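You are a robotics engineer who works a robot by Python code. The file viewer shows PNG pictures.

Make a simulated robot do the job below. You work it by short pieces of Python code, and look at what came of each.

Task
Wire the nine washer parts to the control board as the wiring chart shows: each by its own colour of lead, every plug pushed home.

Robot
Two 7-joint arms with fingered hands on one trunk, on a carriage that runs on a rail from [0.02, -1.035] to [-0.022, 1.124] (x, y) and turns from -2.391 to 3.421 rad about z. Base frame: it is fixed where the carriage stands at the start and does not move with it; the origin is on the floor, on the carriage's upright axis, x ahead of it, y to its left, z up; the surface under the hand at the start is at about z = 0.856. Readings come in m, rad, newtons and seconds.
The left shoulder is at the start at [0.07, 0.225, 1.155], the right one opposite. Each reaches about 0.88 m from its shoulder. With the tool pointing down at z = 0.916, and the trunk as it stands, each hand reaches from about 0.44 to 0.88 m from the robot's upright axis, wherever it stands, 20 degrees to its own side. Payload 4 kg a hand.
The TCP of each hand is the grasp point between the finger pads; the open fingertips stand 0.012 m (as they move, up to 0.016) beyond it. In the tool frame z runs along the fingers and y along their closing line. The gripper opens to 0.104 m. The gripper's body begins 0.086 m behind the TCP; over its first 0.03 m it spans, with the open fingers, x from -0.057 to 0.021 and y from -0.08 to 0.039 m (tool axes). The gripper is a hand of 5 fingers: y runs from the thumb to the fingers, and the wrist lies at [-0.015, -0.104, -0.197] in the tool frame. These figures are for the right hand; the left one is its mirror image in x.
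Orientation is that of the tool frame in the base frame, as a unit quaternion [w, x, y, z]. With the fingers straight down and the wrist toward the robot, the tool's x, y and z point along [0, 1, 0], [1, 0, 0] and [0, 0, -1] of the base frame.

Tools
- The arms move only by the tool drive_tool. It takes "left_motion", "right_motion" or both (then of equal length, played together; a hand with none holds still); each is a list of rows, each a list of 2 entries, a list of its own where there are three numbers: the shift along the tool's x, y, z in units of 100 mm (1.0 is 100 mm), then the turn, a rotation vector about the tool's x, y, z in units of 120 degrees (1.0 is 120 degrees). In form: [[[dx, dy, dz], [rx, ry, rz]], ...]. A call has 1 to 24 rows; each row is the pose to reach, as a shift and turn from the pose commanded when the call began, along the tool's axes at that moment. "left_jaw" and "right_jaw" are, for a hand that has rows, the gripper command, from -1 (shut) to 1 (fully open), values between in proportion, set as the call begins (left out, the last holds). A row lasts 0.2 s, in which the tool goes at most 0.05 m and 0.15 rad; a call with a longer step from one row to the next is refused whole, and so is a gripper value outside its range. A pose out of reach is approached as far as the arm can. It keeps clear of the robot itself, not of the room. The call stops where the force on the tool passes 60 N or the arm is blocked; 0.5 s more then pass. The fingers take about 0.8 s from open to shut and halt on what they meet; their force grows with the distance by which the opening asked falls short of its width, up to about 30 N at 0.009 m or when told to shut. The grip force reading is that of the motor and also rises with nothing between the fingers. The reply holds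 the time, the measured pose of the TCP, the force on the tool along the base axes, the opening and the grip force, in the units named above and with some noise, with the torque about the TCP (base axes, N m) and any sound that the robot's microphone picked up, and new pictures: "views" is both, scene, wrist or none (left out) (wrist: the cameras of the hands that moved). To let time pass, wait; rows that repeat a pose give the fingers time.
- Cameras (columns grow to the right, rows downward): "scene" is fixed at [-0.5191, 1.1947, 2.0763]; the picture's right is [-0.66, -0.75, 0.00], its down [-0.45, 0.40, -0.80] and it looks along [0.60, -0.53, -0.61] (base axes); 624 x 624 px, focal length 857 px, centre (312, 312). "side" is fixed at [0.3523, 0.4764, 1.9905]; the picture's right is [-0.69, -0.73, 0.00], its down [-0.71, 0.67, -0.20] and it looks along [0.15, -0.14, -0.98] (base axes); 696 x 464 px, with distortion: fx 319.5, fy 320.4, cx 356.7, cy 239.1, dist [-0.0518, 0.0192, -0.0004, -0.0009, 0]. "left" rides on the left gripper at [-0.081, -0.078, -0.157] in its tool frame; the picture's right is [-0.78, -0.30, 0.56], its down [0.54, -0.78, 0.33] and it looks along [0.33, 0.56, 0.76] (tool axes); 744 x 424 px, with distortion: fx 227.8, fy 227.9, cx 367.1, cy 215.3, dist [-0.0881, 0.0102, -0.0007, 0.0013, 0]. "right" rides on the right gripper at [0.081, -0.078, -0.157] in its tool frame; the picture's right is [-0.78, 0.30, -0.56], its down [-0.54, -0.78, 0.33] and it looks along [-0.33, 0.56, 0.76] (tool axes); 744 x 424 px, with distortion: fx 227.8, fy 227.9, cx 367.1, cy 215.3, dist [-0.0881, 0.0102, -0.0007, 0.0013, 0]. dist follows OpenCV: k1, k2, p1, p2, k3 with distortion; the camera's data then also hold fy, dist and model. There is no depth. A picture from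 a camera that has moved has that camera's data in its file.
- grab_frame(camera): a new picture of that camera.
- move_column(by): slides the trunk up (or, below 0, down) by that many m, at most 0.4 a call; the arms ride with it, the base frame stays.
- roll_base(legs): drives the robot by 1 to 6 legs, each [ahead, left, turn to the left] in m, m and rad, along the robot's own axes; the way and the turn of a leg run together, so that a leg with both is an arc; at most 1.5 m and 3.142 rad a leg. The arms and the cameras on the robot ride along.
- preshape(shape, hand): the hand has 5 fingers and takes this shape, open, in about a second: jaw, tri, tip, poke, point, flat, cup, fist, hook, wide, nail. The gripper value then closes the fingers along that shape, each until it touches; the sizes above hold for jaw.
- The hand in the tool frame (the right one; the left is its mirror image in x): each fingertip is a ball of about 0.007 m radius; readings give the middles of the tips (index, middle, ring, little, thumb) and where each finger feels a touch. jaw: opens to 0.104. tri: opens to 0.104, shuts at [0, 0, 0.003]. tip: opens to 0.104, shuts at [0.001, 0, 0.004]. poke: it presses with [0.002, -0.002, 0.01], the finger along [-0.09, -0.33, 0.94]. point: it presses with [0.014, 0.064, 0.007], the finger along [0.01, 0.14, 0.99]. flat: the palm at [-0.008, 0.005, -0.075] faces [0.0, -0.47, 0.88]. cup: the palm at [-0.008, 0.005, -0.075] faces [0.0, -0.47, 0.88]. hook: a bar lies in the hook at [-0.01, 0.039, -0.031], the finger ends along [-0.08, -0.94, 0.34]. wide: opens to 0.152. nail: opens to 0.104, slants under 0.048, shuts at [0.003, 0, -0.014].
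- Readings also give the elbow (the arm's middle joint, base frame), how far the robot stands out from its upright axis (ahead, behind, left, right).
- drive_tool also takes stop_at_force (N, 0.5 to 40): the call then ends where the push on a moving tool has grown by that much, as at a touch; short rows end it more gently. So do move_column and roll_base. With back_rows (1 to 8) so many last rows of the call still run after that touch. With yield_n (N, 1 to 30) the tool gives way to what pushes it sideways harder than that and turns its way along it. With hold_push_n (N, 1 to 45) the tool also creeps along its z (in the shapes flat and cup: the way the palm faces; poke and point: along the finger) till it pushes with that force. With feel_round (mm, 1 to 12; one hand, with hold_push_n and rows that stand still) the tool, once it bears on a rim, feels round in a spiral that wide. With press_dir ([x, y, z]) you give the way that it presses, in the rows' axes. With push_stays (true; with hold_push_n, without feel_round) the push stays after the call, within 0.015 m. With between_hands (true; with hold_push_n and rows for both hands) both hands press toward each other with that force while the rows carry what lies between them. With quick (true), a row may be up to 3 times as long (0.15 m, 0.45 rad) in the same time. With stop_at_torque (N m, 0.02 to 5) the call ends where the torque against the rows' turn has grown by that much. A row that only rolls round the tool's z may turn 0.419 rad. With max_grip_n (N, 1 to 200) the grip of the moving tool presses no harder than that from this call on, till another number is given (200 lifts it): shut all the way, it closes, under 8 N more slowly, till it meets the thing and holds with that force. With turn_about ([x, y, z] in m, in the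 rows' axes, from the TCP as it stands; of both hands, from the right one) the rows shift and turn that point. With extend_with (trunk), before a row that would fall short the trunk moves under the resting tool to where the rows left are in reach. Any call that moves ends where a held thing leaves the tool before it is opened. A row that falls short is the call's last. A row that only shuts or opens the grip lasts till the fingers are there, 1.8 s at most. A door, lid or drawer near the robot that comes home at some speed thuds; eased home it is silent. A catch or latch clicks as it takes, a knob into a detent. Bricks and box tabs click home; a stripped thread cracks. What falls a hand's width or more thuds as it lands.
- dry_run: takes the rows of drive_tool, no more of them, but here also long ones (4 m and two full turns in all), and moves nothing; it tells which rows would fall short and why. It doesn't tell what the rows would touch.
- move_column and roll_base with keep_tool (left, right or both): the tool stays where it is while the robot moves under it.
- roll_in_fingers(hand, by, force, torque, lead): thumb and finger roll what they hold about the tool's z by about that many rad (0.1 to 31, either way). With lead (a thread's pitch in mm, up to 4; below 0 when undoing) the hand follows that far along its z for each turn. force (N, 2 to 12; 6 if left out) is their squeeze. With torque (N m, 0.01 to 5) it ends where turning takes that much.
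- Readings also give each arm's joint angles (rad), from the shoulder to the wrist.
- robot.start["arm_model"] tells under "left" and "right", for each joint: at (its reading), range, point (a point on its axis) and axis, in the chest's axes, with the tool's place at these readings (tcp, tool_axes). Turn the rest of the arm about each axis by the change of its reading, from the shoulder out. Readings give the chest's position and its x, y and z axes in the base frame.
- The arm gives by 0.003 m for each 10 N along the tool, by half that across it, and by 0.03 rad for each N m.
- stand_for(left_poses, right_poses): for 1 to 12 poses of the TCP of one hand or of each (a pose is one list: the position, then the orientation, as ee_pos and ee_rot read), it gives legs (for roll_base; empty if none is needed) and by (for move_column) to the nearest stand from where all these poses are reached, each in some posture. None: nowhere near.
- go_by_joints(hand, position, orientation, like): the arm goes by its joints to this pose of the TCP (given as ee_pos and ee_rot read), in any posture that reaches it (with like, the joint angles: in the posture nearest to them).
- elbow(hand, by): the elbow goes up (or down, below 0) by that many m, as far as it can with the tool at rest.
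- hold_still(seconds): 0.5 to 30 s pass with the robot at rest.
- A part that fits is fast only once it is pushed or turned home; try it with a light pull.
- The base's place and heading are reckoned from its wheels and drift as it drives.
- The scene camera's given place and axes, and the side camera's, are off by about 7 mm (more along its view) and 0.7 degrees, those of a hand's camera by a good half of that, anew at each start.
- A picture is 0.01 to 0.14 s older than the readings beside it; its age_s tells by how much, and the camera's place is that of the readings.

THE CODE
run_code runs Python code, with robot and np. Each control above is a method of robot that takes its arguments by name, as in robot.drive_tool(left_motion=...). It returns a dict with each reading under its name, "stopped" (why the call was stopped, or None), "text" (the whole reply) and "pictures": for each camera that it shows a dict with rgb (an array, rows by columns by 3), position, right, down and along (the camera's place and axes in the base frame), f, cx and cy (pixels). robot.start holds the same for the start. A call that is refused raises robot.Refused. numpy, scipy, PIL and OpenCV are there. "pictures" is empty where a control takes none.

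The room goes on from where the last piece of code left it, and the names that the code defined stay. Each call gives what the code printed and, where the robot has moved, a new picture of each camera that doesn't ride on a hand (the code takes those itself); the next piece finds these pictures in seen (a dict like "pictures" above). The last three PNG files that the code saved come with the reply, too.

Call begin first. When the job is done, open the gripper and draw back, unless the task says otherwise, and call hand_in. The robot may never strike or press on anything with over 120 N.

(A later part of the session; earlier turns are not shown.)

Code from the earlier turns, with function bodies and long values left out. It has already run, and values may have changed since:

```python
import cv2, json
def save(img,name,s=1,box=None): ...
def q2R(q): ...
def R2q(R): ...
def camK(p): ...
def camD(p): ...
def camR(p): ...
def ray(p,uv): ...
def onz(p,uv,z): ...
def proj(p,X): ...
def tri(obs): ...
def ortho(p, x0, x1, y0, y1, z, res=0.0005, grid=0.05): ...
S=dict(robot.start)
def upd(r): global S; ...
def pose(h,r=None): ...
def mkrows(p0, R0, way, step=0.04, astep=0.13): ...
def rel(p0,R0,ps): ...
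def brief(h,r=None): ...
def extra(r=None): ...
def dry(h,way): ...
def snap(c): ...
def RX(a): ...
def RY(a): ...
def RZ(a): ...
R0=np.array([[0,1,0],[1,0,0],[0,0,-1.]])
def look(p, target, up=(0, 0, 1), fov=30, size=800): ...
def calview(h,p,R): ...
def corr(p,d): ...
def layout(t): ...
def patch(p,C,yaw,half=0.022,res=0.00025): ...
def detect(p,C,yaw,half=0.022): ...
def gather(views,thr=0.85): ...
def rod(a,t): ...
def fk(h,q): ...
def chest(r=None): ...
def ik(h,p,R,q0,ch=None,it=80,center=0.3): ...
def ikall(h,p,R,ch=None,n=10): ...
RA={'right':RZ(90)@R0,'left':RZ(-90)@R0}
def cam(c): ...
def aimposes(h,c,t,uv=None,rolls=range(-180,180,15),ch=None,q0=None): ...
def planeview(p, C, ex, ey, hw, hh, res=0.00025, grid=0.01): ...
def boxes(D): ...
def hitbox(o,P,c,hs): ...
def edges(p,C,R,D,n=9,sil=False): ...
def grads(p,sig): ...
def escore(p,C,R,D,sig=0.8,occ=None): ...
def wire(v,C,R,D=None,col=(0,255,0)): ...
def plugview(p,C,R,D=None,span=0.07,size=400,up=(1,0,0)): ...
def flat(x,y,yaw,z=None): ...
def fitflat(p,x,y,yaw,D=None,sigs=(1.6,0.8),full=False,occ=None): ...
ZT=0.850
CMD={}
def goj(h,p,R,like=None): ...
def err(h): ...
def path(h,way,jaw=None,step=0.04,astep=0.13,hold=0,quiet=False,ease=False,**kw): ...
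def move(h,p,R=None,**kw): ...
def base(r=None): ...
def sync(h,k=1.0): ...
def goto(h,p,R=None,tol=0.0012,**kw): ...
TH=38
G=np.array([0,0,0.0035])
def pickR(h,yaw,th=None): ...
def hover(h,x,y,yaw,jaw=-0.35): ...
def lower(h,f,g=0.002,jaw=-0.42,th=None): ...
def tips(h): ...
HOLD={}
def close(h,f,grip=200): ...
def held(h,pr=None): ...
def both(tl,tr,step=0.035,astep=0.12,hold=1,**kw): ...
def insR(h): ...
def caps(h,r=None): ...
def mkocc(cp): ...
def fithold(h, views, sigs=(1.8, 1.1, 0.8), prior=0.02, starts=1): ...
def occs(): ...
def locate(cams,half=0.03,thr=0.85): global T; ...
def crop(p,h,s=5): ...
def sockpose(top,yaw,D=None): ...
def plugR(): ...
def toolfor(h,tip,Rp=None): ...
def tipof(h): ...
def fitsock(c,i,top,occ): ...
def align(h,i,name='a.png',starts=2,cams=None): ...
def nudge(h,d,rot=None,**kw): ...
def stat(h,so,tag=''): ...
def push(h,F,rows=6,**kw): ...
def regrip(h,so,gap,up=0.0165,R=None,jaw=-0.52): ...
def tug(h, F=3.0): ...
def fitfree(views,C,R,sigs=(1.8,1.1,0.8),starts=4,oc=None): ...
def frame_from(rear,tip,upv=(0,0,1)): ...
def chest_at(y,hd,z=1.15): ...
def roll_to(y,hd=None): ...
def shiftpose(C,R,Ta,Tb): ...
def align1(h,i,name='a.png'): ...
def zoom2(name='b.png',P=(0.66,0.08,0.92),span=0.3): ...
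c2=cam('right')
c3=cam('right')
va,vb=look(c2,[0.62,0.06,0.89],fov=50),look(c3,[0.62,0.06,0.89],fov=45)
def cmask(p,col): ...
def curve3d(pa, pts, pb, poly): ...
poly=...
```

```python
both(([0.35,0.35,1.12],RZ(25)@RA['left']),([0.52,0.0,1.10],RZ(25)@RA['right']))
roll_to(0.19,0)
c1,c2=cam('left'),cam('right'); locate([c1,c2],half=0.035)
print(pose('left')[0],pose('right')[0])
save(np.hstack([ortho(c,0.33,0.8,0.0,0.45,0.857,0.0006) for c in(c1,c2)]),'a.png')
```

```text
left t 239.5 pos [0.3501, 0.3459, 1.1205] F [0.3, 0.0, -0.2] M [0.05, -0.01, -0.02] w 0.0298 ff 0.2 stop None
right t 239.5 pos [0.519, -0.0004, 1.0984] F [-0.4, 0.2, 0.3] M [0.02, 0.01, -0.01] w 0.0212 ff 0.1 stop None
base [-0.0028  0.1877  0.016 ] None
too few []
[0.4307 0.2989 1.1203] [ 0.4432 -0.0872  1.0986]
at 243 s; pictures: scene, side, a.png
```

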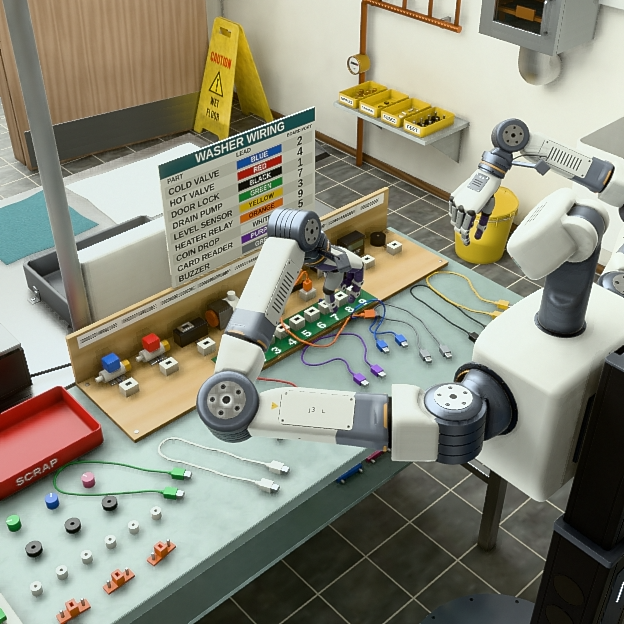

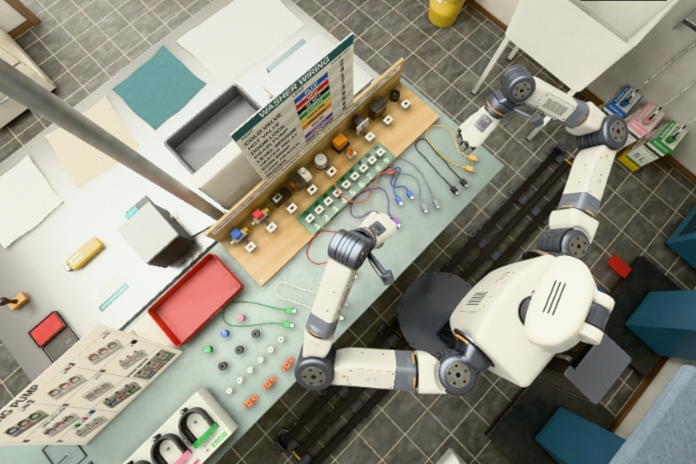

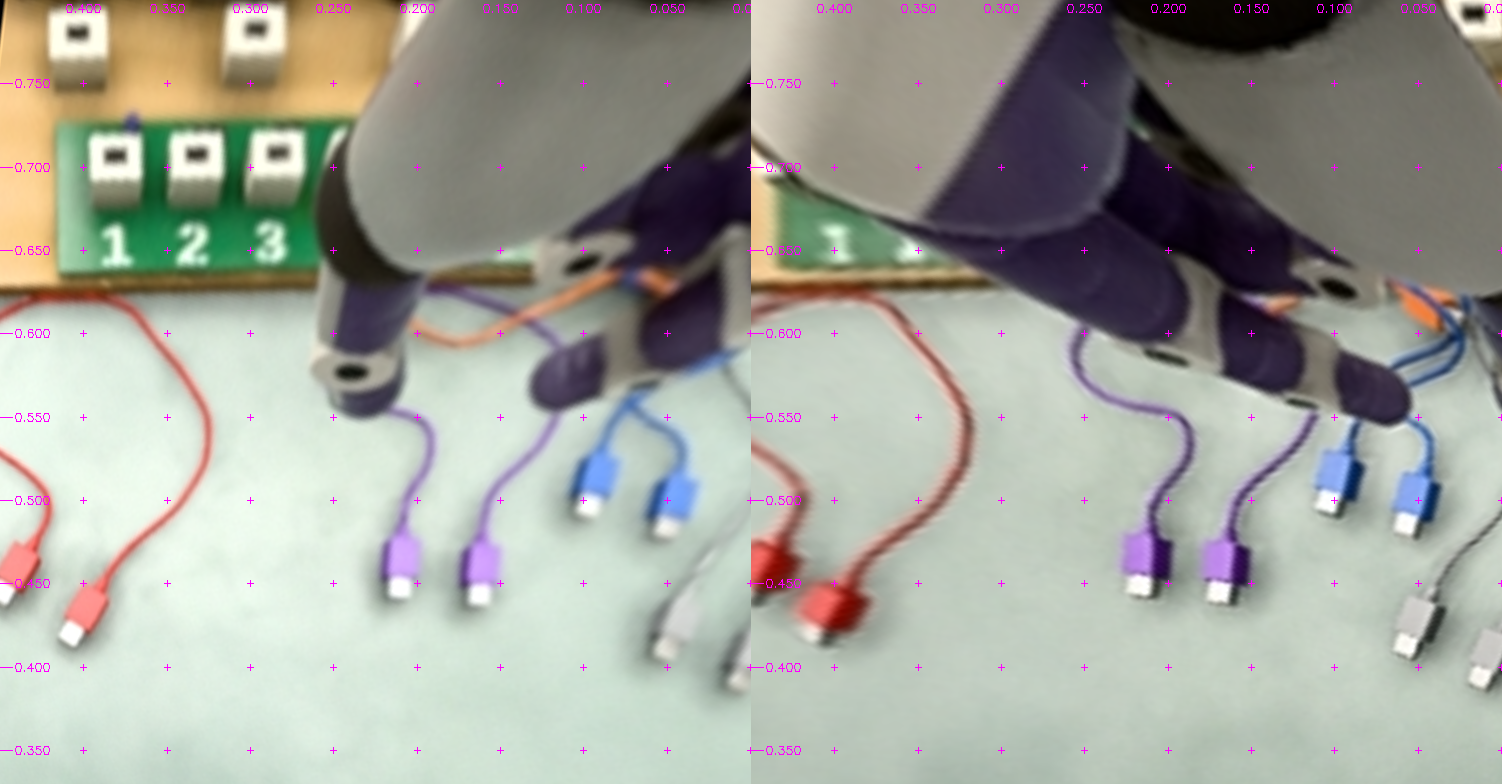

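```python
def pickR(h,yaw,th=None): return RZ(yaw)@RY(TH if th is None else th)@RA[h]
def hover(h,x,y,yaw,jaw=-0.42):
    R=pickR(h,yaw,0); u=RZ(yaw)[:,0]
    goto(h,np.array([x,y,ZT+0.045])+u*0.012,R,jaw=jaw,tol=0.005)
    c=cam(h); f=fitflat(c,x,y,yaw,sigs=(2.5,1.6,0.8),occ=mkocc(caps(h))); print('fit',np.round(f,4))
    return c,f
def lower(h,f,g=0.003,jaw=-0.42,th=0):
    x,y,yaw=f[:3]; R=pickR(h,yaw,th); u=RZ(yaw)[:,0]
    p=np.array([x,y,0])+u*g-R@(G+[0,-0.001,0]); p[2]=ZT+0.033
    goto(h,p,R,jaw=jaw,tol=0.002); p[2]=ZT+0.018
    goto(h,p,R,step=0.01)
    p[2]=ZT+0.006
    move(h,p,R,step=0.0015,stop_at_force=2.5,quiet=True)
    print('lowered: xy err',((pose(h)[0]-p)*1000).round(1)[:2],'z',pose(h)[0][2],S.get(h+'_touch'))
goto('left',[0.52,0.30,0.93],insR('left'),tol=0.01)
c,f=hover('right',0.461,0.165,-5)
a=plugview(c,*flat(*f[:3]),size=450)
lower('right',f)
close('right',f,6)
h='right'; seq=[]
def rec(tag):
    c1,c2=cam('left'),cam('right'); seq.append((tag,c1,c2,pose(h),occs(),S[h+'_finger_force'],tips(h),S.get(h+'_touch')))
rec('closed')
move(h,CMD[h][0]+[0,0,0.015],step=0.005,hold=1); rec('lift')
for k in range(2):
    upd(robot.hold_still(seconds=7)); rec('hold')
for s in seq: print(s[0],s[5],s[6].tolist(),s[7])
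def strip(seq,h,name='a.png',size=430,span=0.06):
    save(np.vstack([np.hstack([plugview(s[k],*held(h,s[3]),size=size,span=span,up=(0,0,1)) for s in seq]) for k in(1,2)]),name)
strip(seq,h); save(a,'b.png')
```

```text
fit [ 0.4618  0.1635 -5.3374  2.8307]
lowered: xy err [ 0.6 -0.3] z 0.8629 [None, None, None, None, [0.0039, -0.0267, 0.013]]
right t 255.1 pos [0.4657, 0.1638, 0.8628] F [0.07, 0.05, 0.62] M [0.0, 0.02, 0.01] w 0.0157 ff 6.1 stop None
   > right_touch: [[0.0007, 0.0099, 0.0041], -, -, -, [0.0, -0.0092, 0.0031]]
[[ 0.0003  0.0141  0.0038]
 [-0.0006 -0.0139  0.0029]] [ 0.0038 -0.0007  0.0066]
right t 256.1 pos [0.4642, 0.166, 0.8773] F [0.9, -0.5, -0.1] M [0.01, -0.02, 0.01] w 0.0157 ff 6.4 stop None
   > right_touch: [[0.0001, 0.0091, 0.0043], -, -, -, [0.0012, -0.0094, 0.0023]]
closed 6.1 [[0.0003, 0.0141, 0.0038], [-0.0006, -0.0139, 0.0029]] [[0.0007, 0.0099, 0.0041], None, None, None, [0.0, -0.0092, 0.0031]]
lift 6.4 [[0.0003, 0.0141, 0.0038], [-0.0006, -0.0139, 0.0029]] [[0.0001, 0.0091, 0.0043], None, None, None, [0.0012, -0.0094, 0.0023]]
hold 6.1 [[0.0016, 0.0129, 0.0029], [-0.0006, -0.0155, 0.003]] [[-0.0004, 0.0096, 0.0032], None, None, None, [0.0, -0.0082, 0.0022]]
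hold 5.9 [[0.0004, 0.0134, 0.0044], [-0.0006, -0.0155, 0.003]] [[0.0, 0.009, 0.0035], None, None, None, [0.0007, -0.0092, 0.0027]]
at 270 s; pictures: scene, side, a.png, b.png
```

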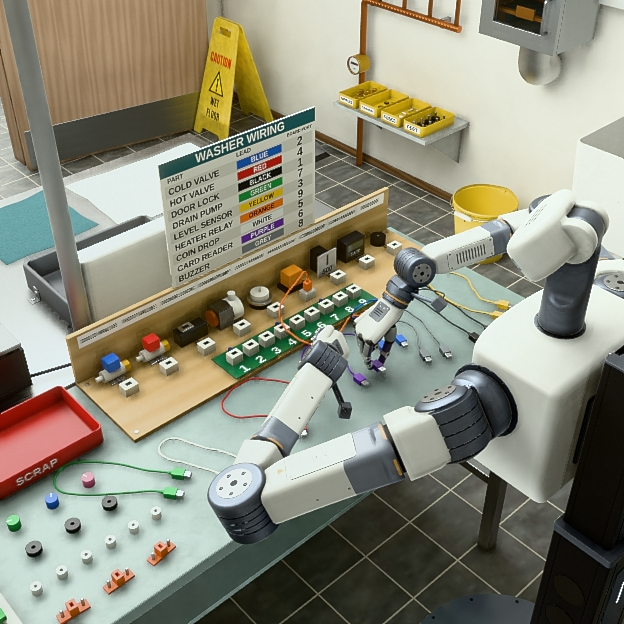

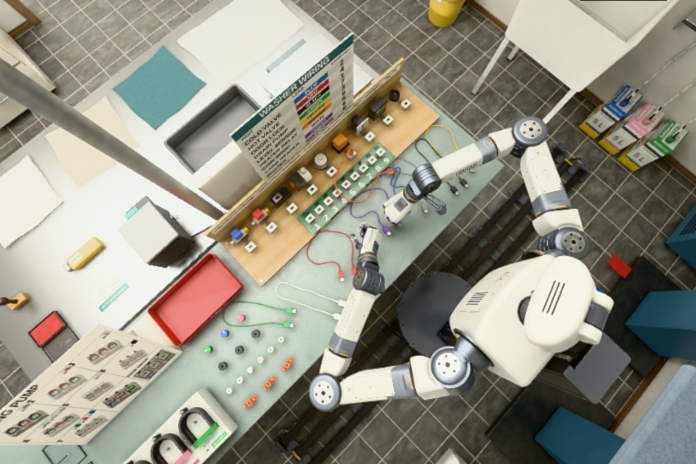

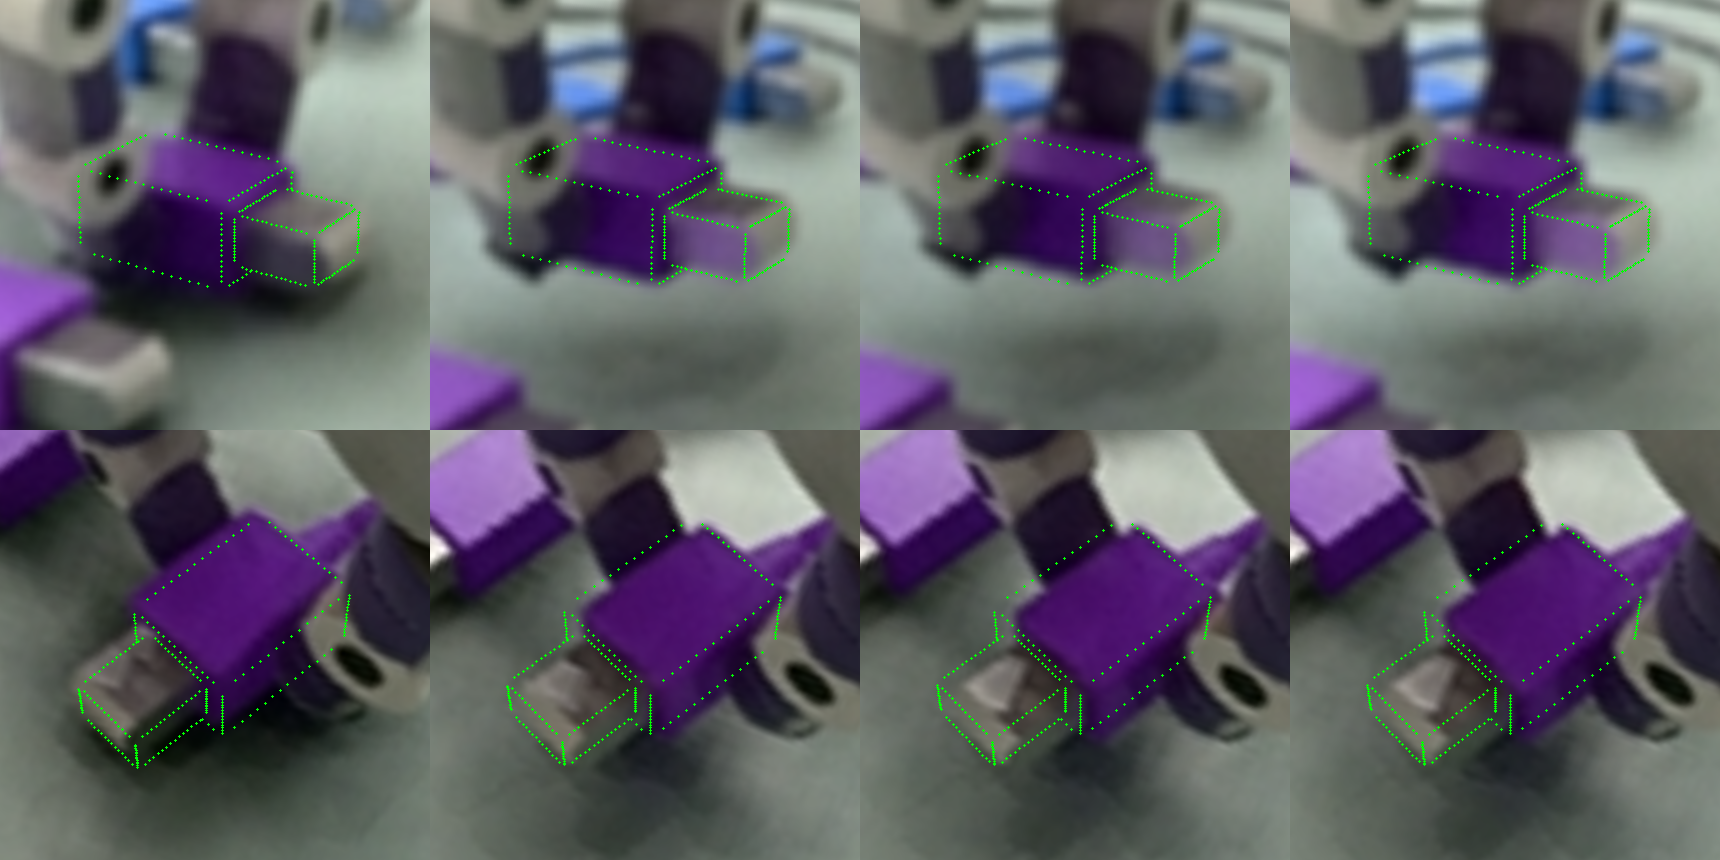

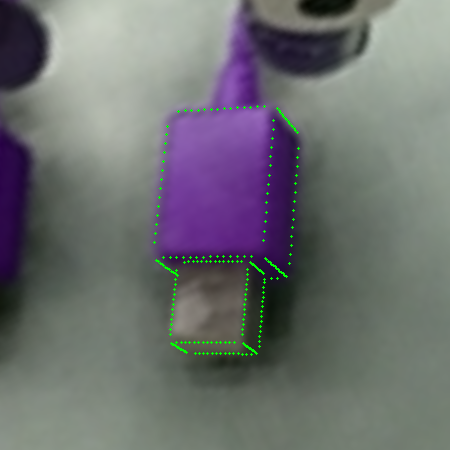

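```python
def pivot(h,yaw,th0=0,th1=42,push=1.5):
    p,R=CMD[h]; g=p+R@G
    way=[]
    for th in np.linspace(th0,th1,9)[1:]:
        Rn=pickR(h,yaw,th); t=np.radians(th)
        rise=(0.0085*np.cos(t)+0.0056*np.sin(t))-(0.0085*np.cos(np.radians(th0))+0.0056*np.sin(np.radians(th0)))
        way.append((g+[0,0,max(rise,0.0008*th/42)]-Rn@G,Rn))
    path(h,way,astep=0.2,hold=1,stop_at_force=6)
seq=[]
move(h,CMD[h][0]-[0,0,0.02],step=0.002,stop_at_force=2); rec('down')
pivot(h,f[2]); rec('pivot')
p,R=pose(h); C,Rp=flat(*f[:3]); HOLD[h]=(R.T@(C-p),R.T@Rp)
move(h,CMD[h][0]+[0,0,0.02],step=0.005,hold=1); rec('lift')
fithold(h,[(seq[-1][k],pose(h),seq[-1][4]) for k in(1,2)],starts=3)
def report(h):
    C_,R_=HOLD[h]; a=R_[:,0]; t=S.get(h+'_touch') or [None]*5
    print(h,'angle to tool z',round(np.degrees(np.arctan2(abs(a[0]),a[2])),1),'contacts in plug frame',[None if x is None else (R_.T@(np.array(x)-C_)*1000).round(1).tolist() for x in(t[0],t[4])],'ff',S[h+'_finger_force'])
report(h)
strip(seq[1:],h,size=500)
```

```text
right t 272.7 pos [0.466, 0.1652, 0.8612] F [-0.8, -0.2, 0.5] M [0.0, -0.02, -0.02] w 0.0145 ff 6.3 stop stopped in row 10 (right hand): the force on the tool changed by as much as was asked; the commanded pose now lies on the row's line, as far along as the tool got
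   > right_touch: [[0.0004, 0.0094, 0.0037], -, -, -, [0.0014, -0.01, 0.0029]]
   > stopped in row 10 (right hand): the force on the tool changed by as much as was asked; the commanded pose now lies on the row's line, as far along as the tool got
right t 275.1 pos [0.4669, 0.1648, 0.8628] F [0.6, 0.8, 0.0] M [-0.02, 0.02, 0.01] w 0.0141 ff 6.2 stop None
   > right_touch: [[0.001, 0.0104, 0.0031], -, -, -, [0.0009, -0.0075, 0.0028]]
right t 276.7 pos [0.4675, 0.1641, 0.8834] F [-0.7, 0.4, -0.1] M [-0.03, -0.02, 0.02] w 0.0139 ff 5.8 stop None
   > right_touch: [[0.0004, 0.0114, 0.0027], -, -, -, [0.0016, -0.0062, 0.0032]]
right moved mm [ 2.  -3.5  3. ] deg [  5.7 -11.6   1.5] score 5.6
right angle to tool z 59.8 contacts in plug frame [[-4.4, -9.2, 3.7], [-3.0, 8.3, 2.2]] ff 5.8
at 277 s; pictures: scene, side, a.png
```

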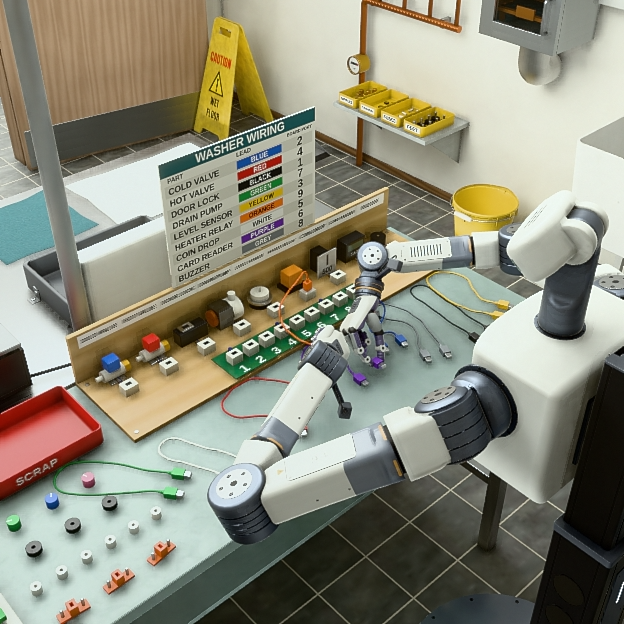

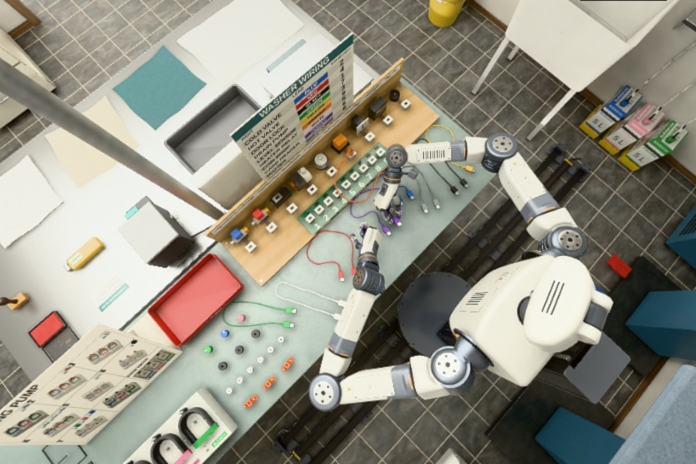

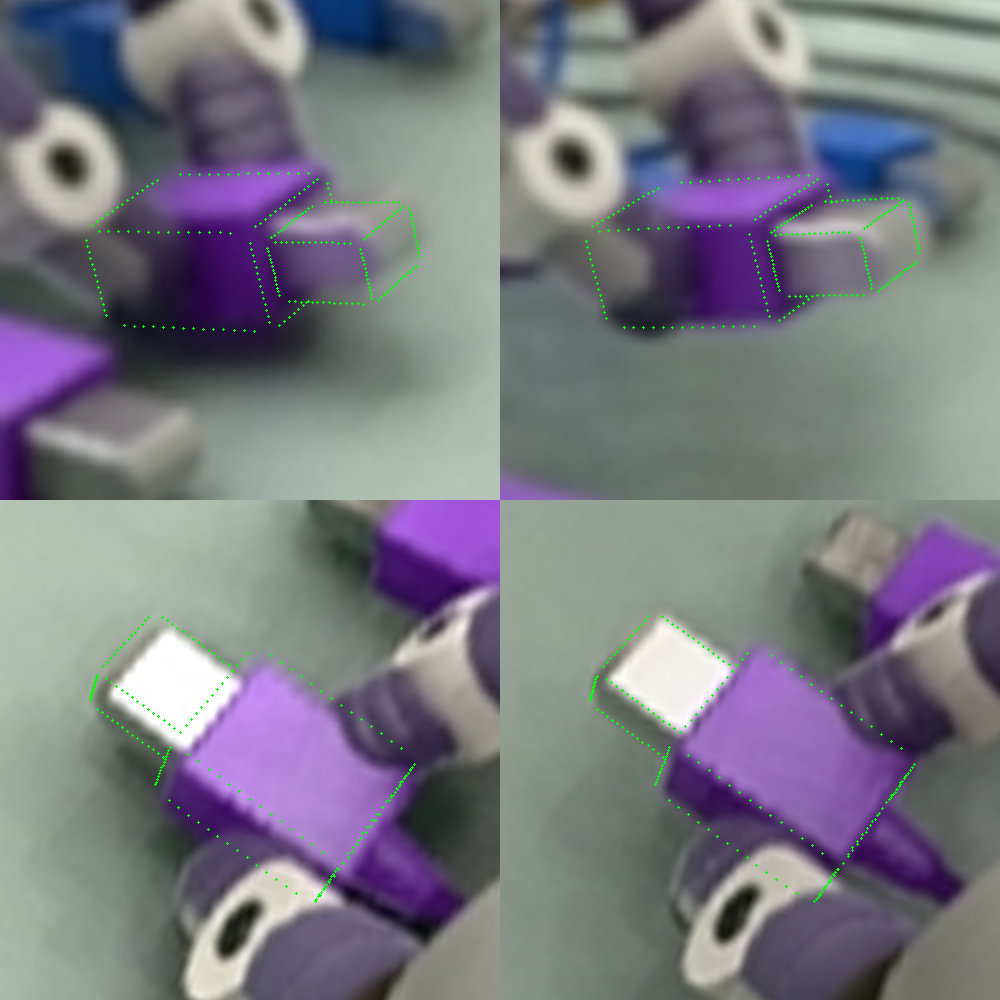

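```python
seq=seq[-1:]
p0,Rh=CMD[h]
for k in range(3):
    path(h,[(p0+[0.02,-0.03,0.03],RY(-20)@Rh),(p0+[-0.01,0.01,0.01],Rh),(p0+[0.02,0,0.04],RY(-25)@Rh),(p0,Rh)],quiet=True,hold=1); rec('shake')
    print(S['time_s'],S[h+'_finger_force'],tips(h).tolist(),S.get(h+'_touch'))
strip(seq,h)
fithold(h,[(seq[-1][k],pose(h),seq[-1][4]) for k in(1,2)],starts=2); report(h)
```

```text
284.5 6.3 [[0.0008, 0.0122, 0.0032], [0.0013, -0.0123, 0.0034]] [[0.0005, 0.0109, 0.003], None, None, None, [-0.0005, -0.0069, 0.0026]]
288.3 6.0 [[0.0008, 0.0122, 0.0032], [0.0013, -0.0123, 0.0034]] [[0.0003, 0.0106, 0.0027], None, None, None, [0.0002, -0.0062, 0.0031]]
292.2 6.4 [[0.0008, 0.0122, 0.0032], [0.0013, -0.0123, 0.0034]] [[0.0012, 0.0108, 0.0035], None, None, None, [-0.0004, -0.007, 0.0027]]
right moved mm [ 1.5 -0.7  0.1] deg [ 0.6 -6.5  3.2] score 5.81
right angle to tool z 66.6 contacts in plug frame [[-4.9, -7.7, 3.9], [-5.7, 10.1, 2.0]] ff 6.4
at 292 s; pictures: scene, side, a.png
```

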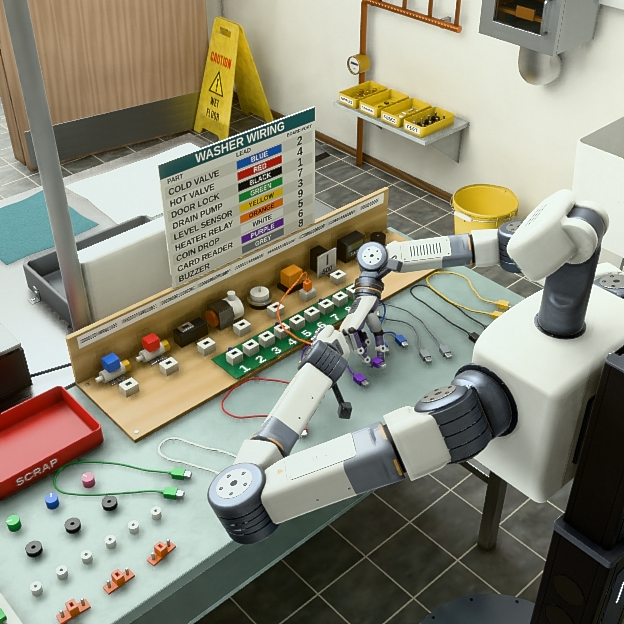

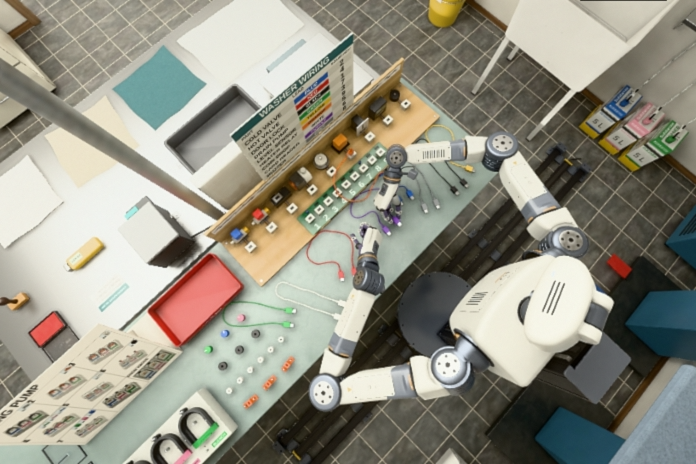

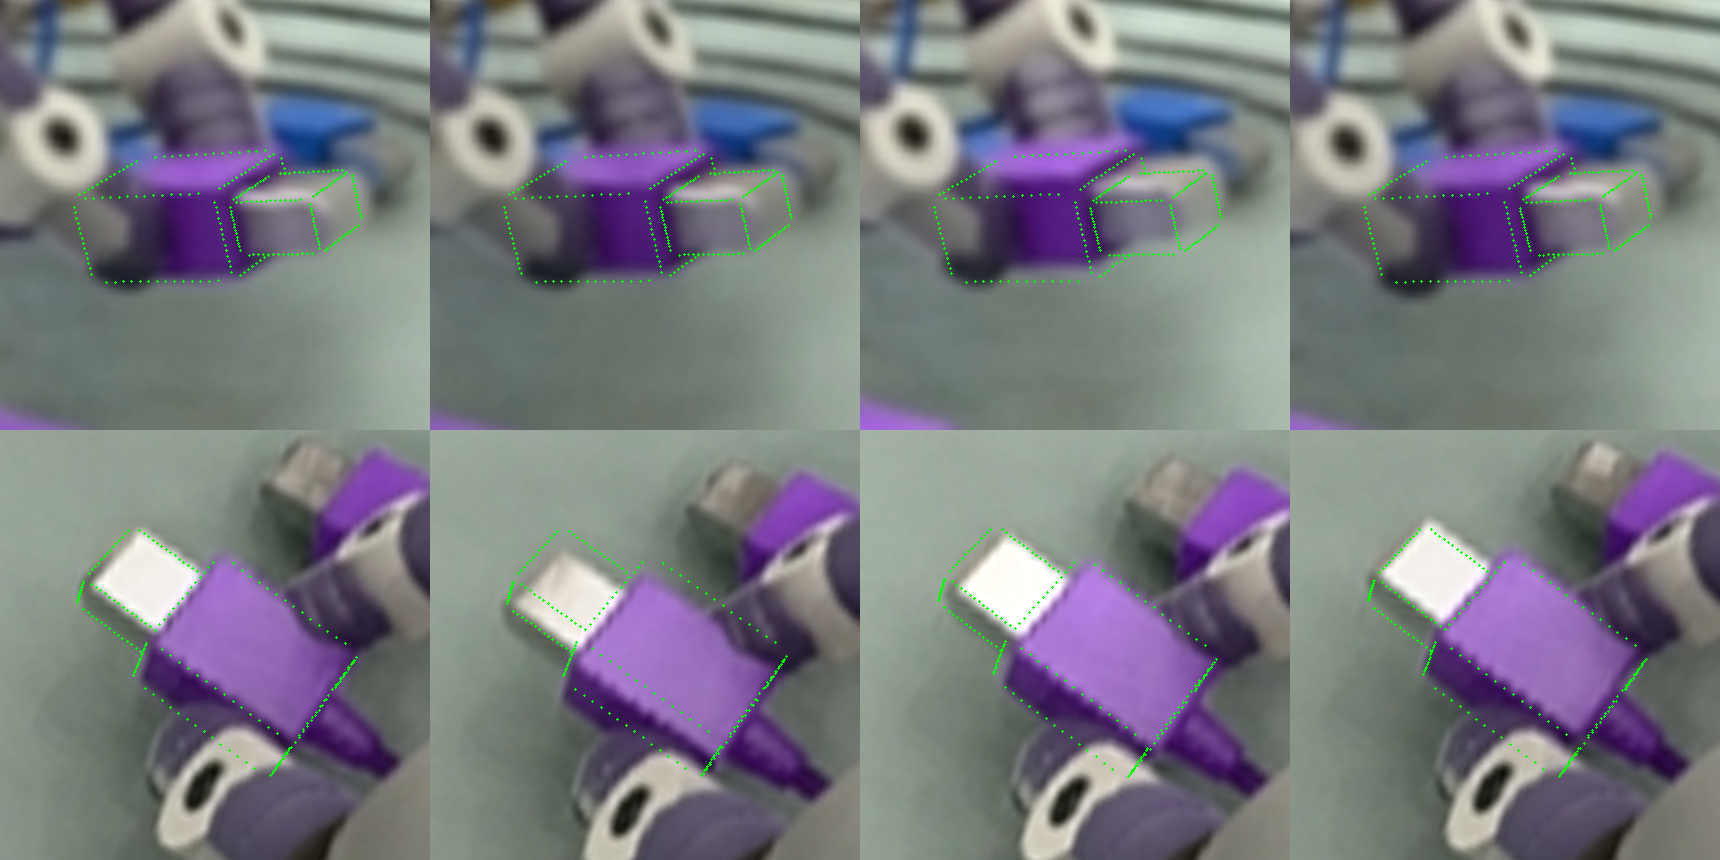

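```python
move(h,[0.45,0.19,0.905],RZ(-48)@RY(-5)@Rh,hold=1,step=0.015,astep=0.1); seq=[]; rec('end')
move(h,[0.45,0.19,0.905],RZ(-48)@RY(-22)@Rh,hold=1,step=0.015,astep=0.1); rec('end')
fithold(h,[(s[k],s[3],s[4]) for k in(1,2) for s in seq],starts=2); report(h)
save(np.vstack([np.hstack([look(s[1],s[3][0],fov=20,size=600)['rgb'],plugview(s[1],*held(h,s[3]),size=600,span=0.07,up=(0,0,1)),plugview(s[2],*held(h,s[3]),size=600,span=0.07,up=(0,0,1))]) for s in seq]),'a.png')
```

```text
right t 298.7 pos [0.4481, 0.1894, 0.9051] F [0.6, 0.1, 0.1] M [-0.01, 0.03, -0.01] w 0.0139 ff 6.0 stop None
   > right_touch: [[0.0015, 0.0107, 0.0036], -, -, -, [-0.0002, -0.0069, 0.0028]]
right t 299.9 pos [0.4495, 0.1902, 0.9046] F [-0.2, -0.5, -0.1] M [0.01, -0.01, 0.03] w 0.0139 ff 5.5 stop None
   > right_touch: [[0.001, 0.0118, 0.0029], -, -, -, [0.0009, -0.0068, 0.0036]]
right moved mm [0.5 2.7 2.6] deg [-3.5  8.2 -4.5] score 11.08
right angle to tool z 58.1 contacts in plug frame [[-5.1, -11.8, 0.3], [-5.1, 6.7, -1.2]] ff 5.5
at 300 s; pictures: scene, side, a.png
```

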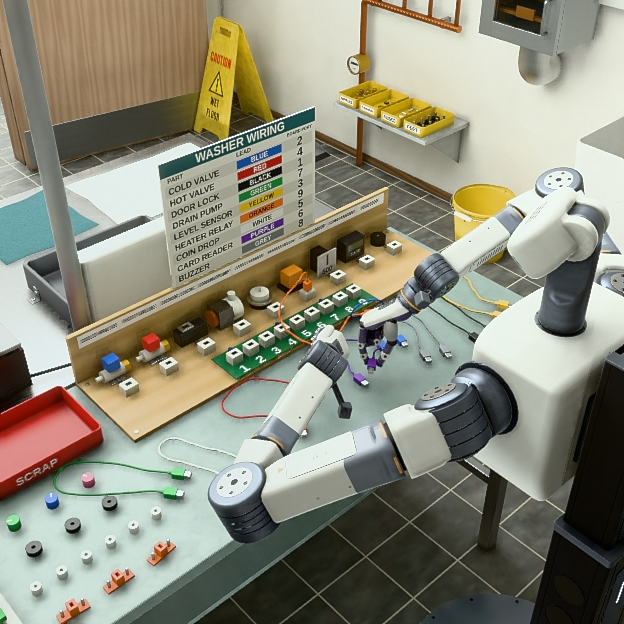

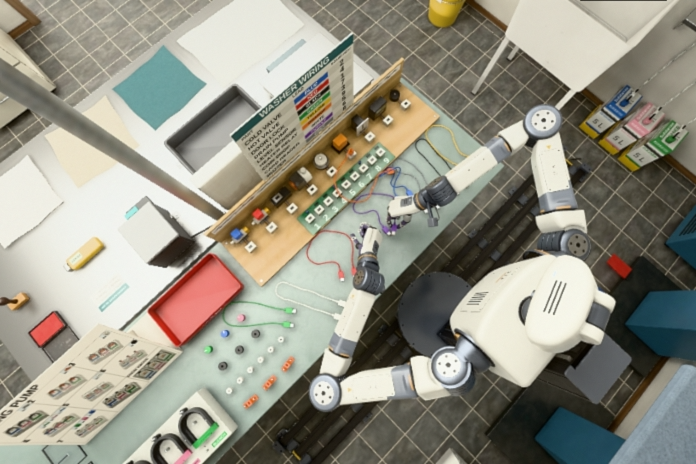

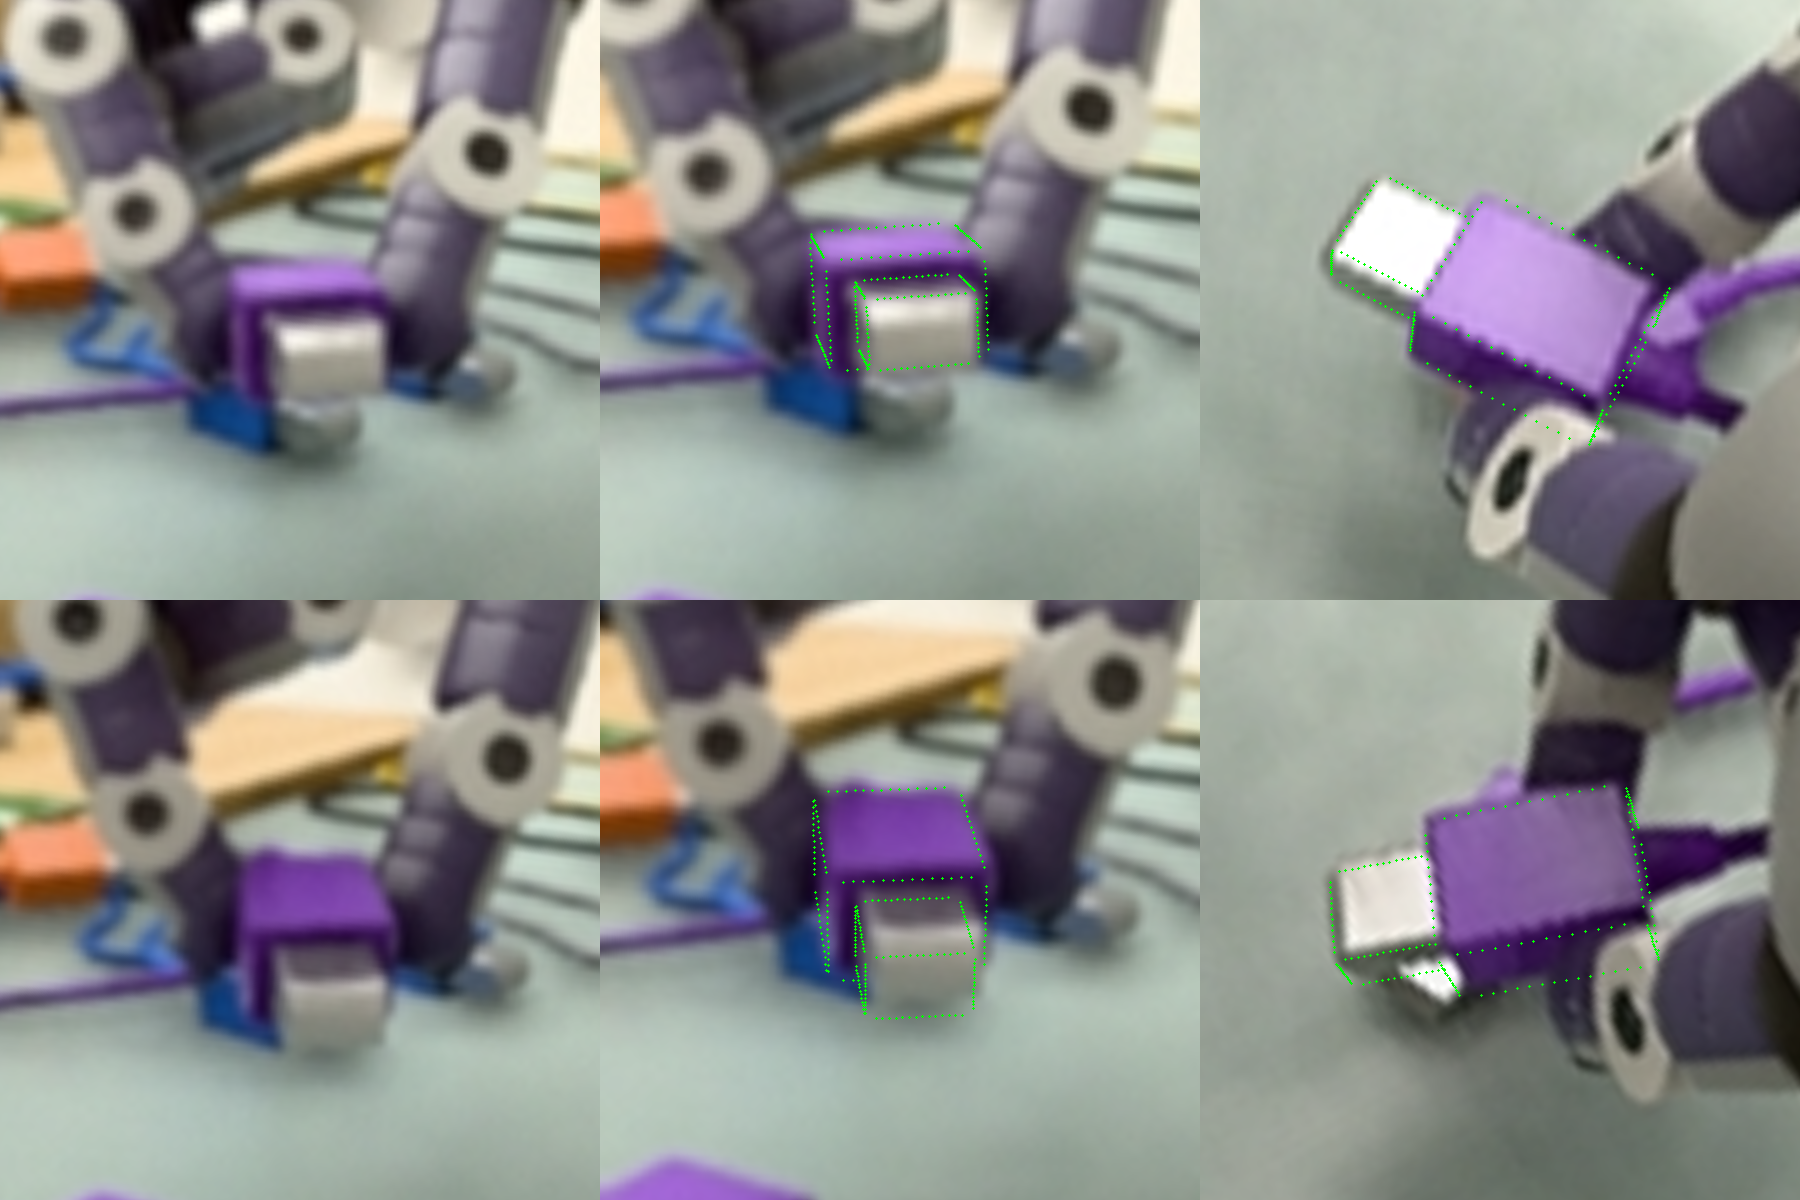

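```python
move(h,[0.466,0.165,0.885],pickR(h,-5,31),step=0.015,astep=0.1,quiet=True)
move(h,[0.466,0.165,0.858],step=0.002,stop_at_force=2,quiet=True)
move(h,CMD[h][0],jaw=-0.45,hold=2,quiet=True)
move(h,CMD[h][0]+[0,0,0.06],step=0.015,quiet=True)
both(([0.50,0.45,1.05],RY(-10)@RA['left']),([0.60,0.12,1.02],RY(-10)@RA['right']))
goto('left',[0.64,0.31,0.97],RZ(10)@RY(-10)@RA['left'],tol=0.01)
c1,c2=cam('left'),cam('right'); locate([c1,c2],half=0.03)
va,vb=look(c1,[0.64,0.2,0.88],fov=45),look(c2,[0.64,0.2,0.88],fov=45)
save(np.hstack([va['rgb'],vb['rgb']]),'a.png')
```

```text
left t 315.7 pos [0.503, 0.4493, 1.0507] F [-0.5, 0.4, -0.8] M [-0.02, 0.0, 0.01] w 0.0298 ff 0.0 stop None
right t 315.7 pos [0.5996, 0.1207, 1.019] F [-0.5, 0.4, 1.0] M [0.02, 0.0, -0.01] w 0.0295 ff 0.1 stop None
board [0.6824 0.2017 0.8894 0.0219] [(0, [0, 1, 2, 3, 4, 5, 6, 7, 11], [-0.2, -0.2]), (1, [2, 6, 7, 8, 15], [-0.1, -0.4])]
at 318 s; pictures: scene, side, a.png
```

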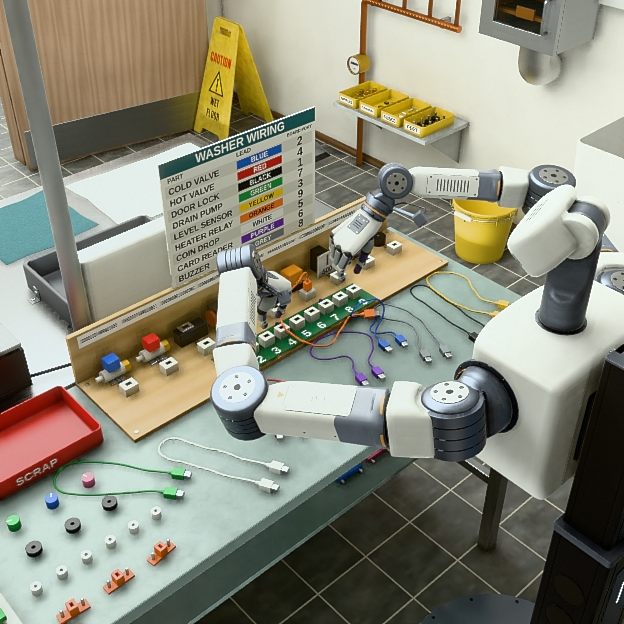

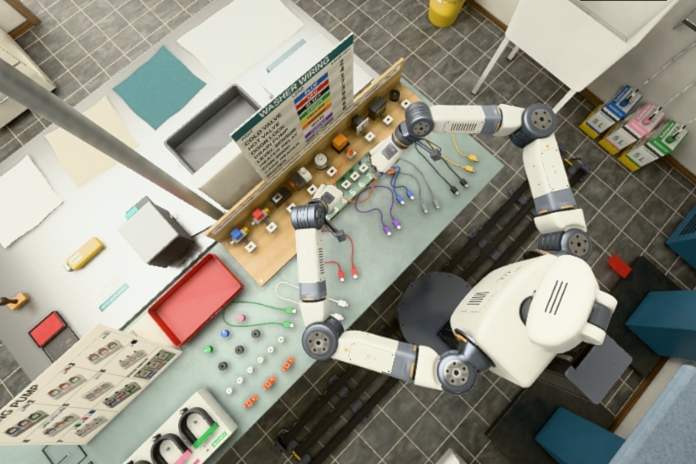

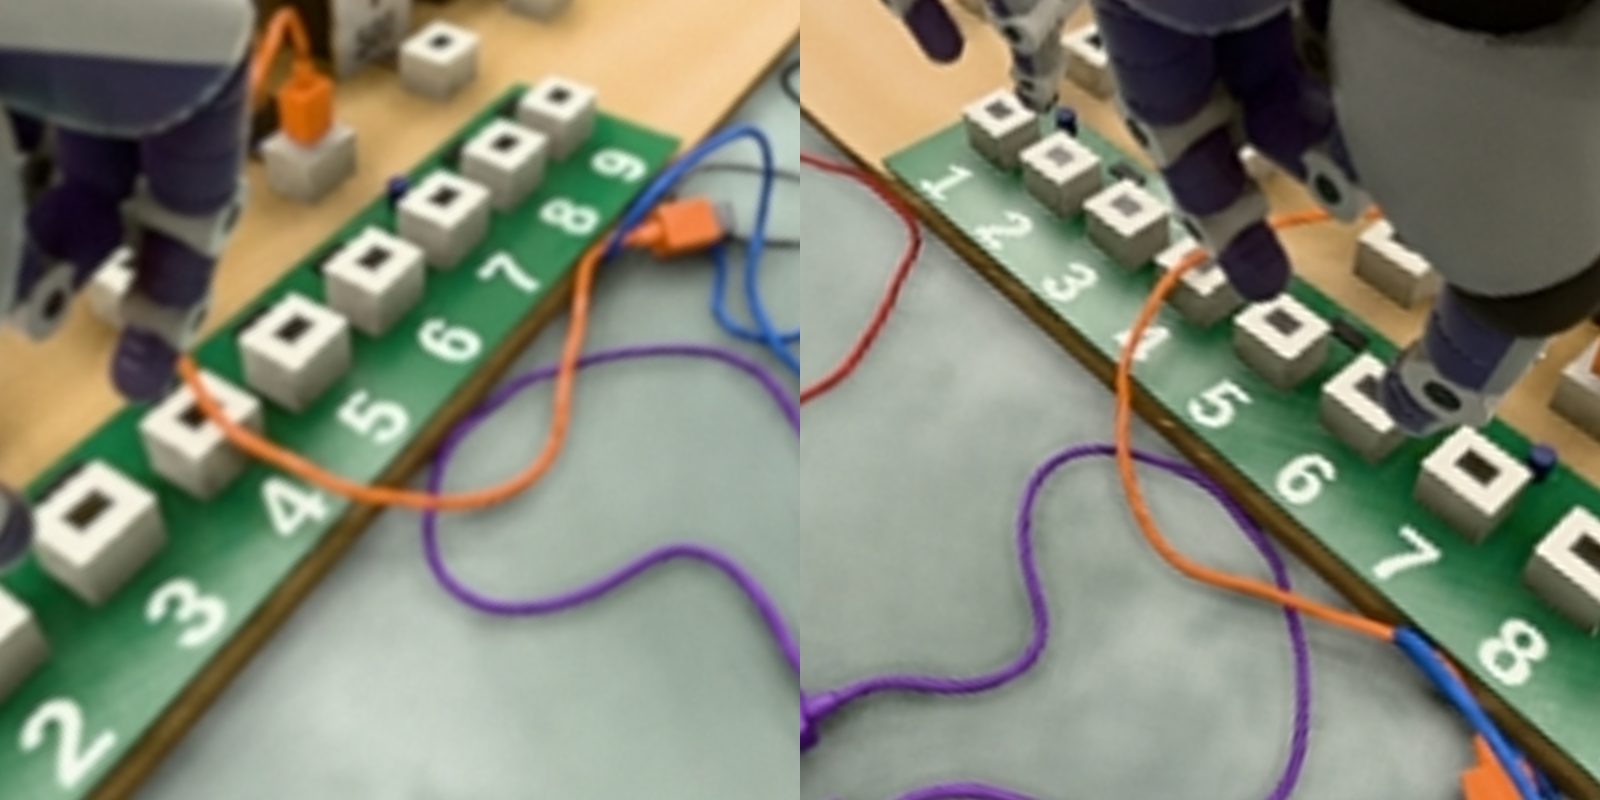

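```python
poly=[(405,258),(365,285),(335,335),(322,390),(323,450),(335,505),(360,548),(395,573),(440,585),(520,612),(595,635)]
pts=curve3d(va,[(230,432),(290,468),(360,494),(430,503),(490,497),(535,475),(557,440),(565,390),(578,310),(592,260)],vb,poly)
save(np.hstack([ortho(c,0.5,0.75,0.0,0.3,0.852,0.0004,0.02) for c in(c1,c2)]),'a.png')
```

```text
(230, 432) [376. 278.] [0.6694 0.2469 0.8879] 0.4
(290, 468) [344. 319.] [0.6497 0.243  0.8814] 0.8
(360, 494) [325. 376.] [0.6311 0.2327 0.8718] 0.1
(430, 503) [323. 437.] [0.6159 0.2167 0.862 ] 0.2
(490, 497) [414. 578.] [0.6197 0.1692 0.8112] 0.2
(535, 475) [360. 548.] [0.5996 0.1773 0.8486] 0.9
(557, 440) [377. 560.] [0.5983 0.1662 0.8571] 0.0
(565, 390) [329. 476.] [0.5924 0.1816 0.899 ] 0.1
(578, 310) [322. 415.] [0.5927 0.1819 0.931 ] 0.0
(592, 260) [323. 387.] [0.5923 0.1795 0.947 ] 0.4
at 318 s; pictures: a.png
```

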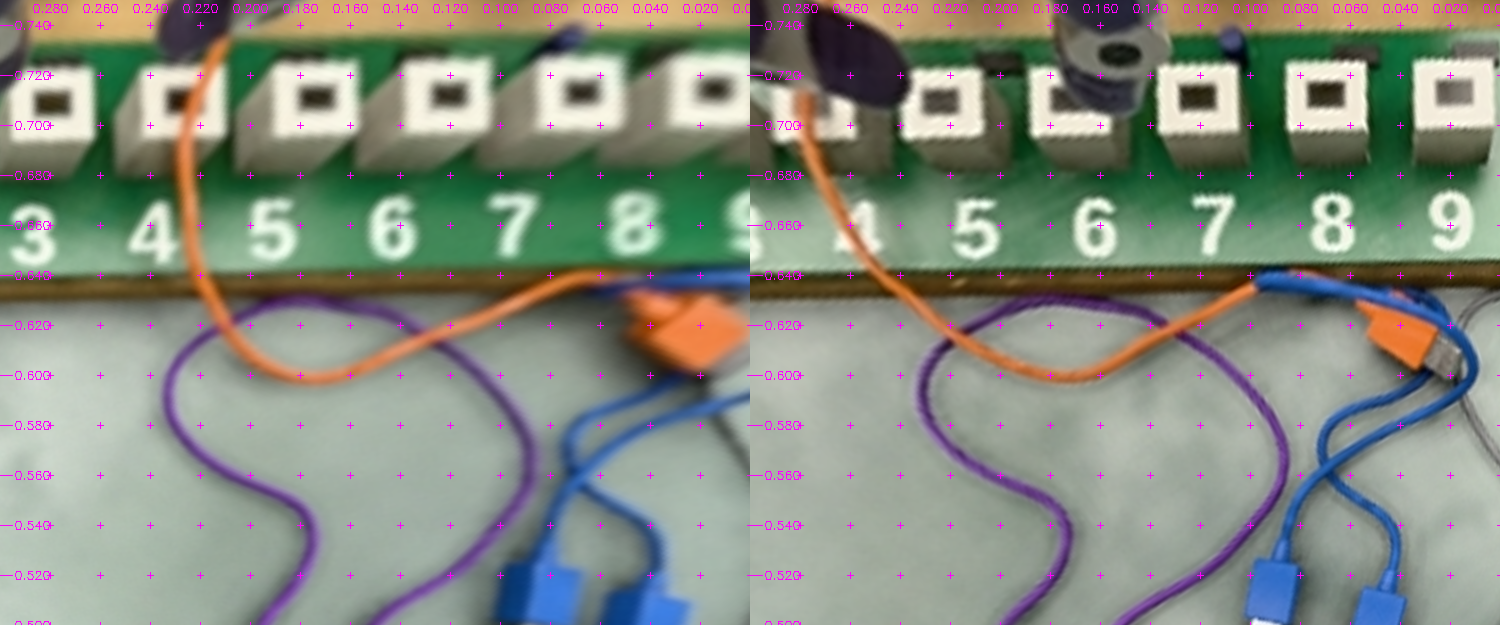

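```python
both(([0.52,0.33,1.03],RA['left']),([0.52,0.05,1.03],RA['right']))
roll_to(0.07)
def grab(h,x,y,yaw,g=0.003,show=None):
    c,f=hover(h,x,y,yaw)
    if show is not None: show.append(plugview(c,*flat(*f[:3]),size=450))
    if np.hypot(f[0]-x,f[1]-y)>0.008 or abs(f[2]-yaw)>15: print('FIT FAR FROM GUESS'); return None
    lower(h,f,g)
    move(h,CMD[h][0],jaw=-1,hold=3,max_grip_n=6,quiet=True)
    p,R=pose(h); C,Rp=flat(*f[:3]); HOLD[h]=(R.T@(C-p),R.T@Rp); print('closed',S[h+'_gripper_width'],S[h+'_finger_force'],S.get(h+'_touch'))
    return f
sh=[]
fl=grab('left',0.513,0.098,-15,show=sh)
if fl:
    move('left',CMD['left'][0]+[0,0,0.015],step=0.005,quiet=True)
    move('left',[0.47,0.16,0.89],pickR('left',-30,0),step=0.012,hold=1)
cr=cam('right')
save(np.hstack(sh+[cv2.resize(ortho(cr,0.38,0.68,-0.05,0.25,0.857,0.0005),(450,450))]),'a.png',1.5)
```

```text
left t 319.3 pos [0.5174, 0.3292, 1.031] F [-0.3, 0.0, 0.1] M [0.01, 0.02, 0.03] w 0.0298 ff 0.1 stop None
right t 319.3 pos [0.5219, 0.0486, 1.0292] F [-0.2, -0.5, 0.5] M [-0.01, -0.04, 0.03] w 0.0295 ff 0.0 stop None
base [-0.0039  0.0734  0.013 ] None
fit [  0.5122   0.092  -11.0403   2.5644]
lowered: xy err [-0.7  0.3] z 0.8636 None
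closed 0.0105 5.9 [[0.0, 0.0069, 0.0056], None, None, None, [-0.0011, -0.011, 0.0033]]
left t 333.0 pos [0.4694, 0.1619, 0.8883] F [-0.4, -0.7, -0.6] M [-0.01, 0.0, -0.01] w 0.0104 ff 6.1 stop None
   > left_touch: [[0.0001, 0.0073, 0.0047], -, -, -, [0.0007, -0.0112, 0.0031]]
at 333 s; pictures: scene, side, a.png
```

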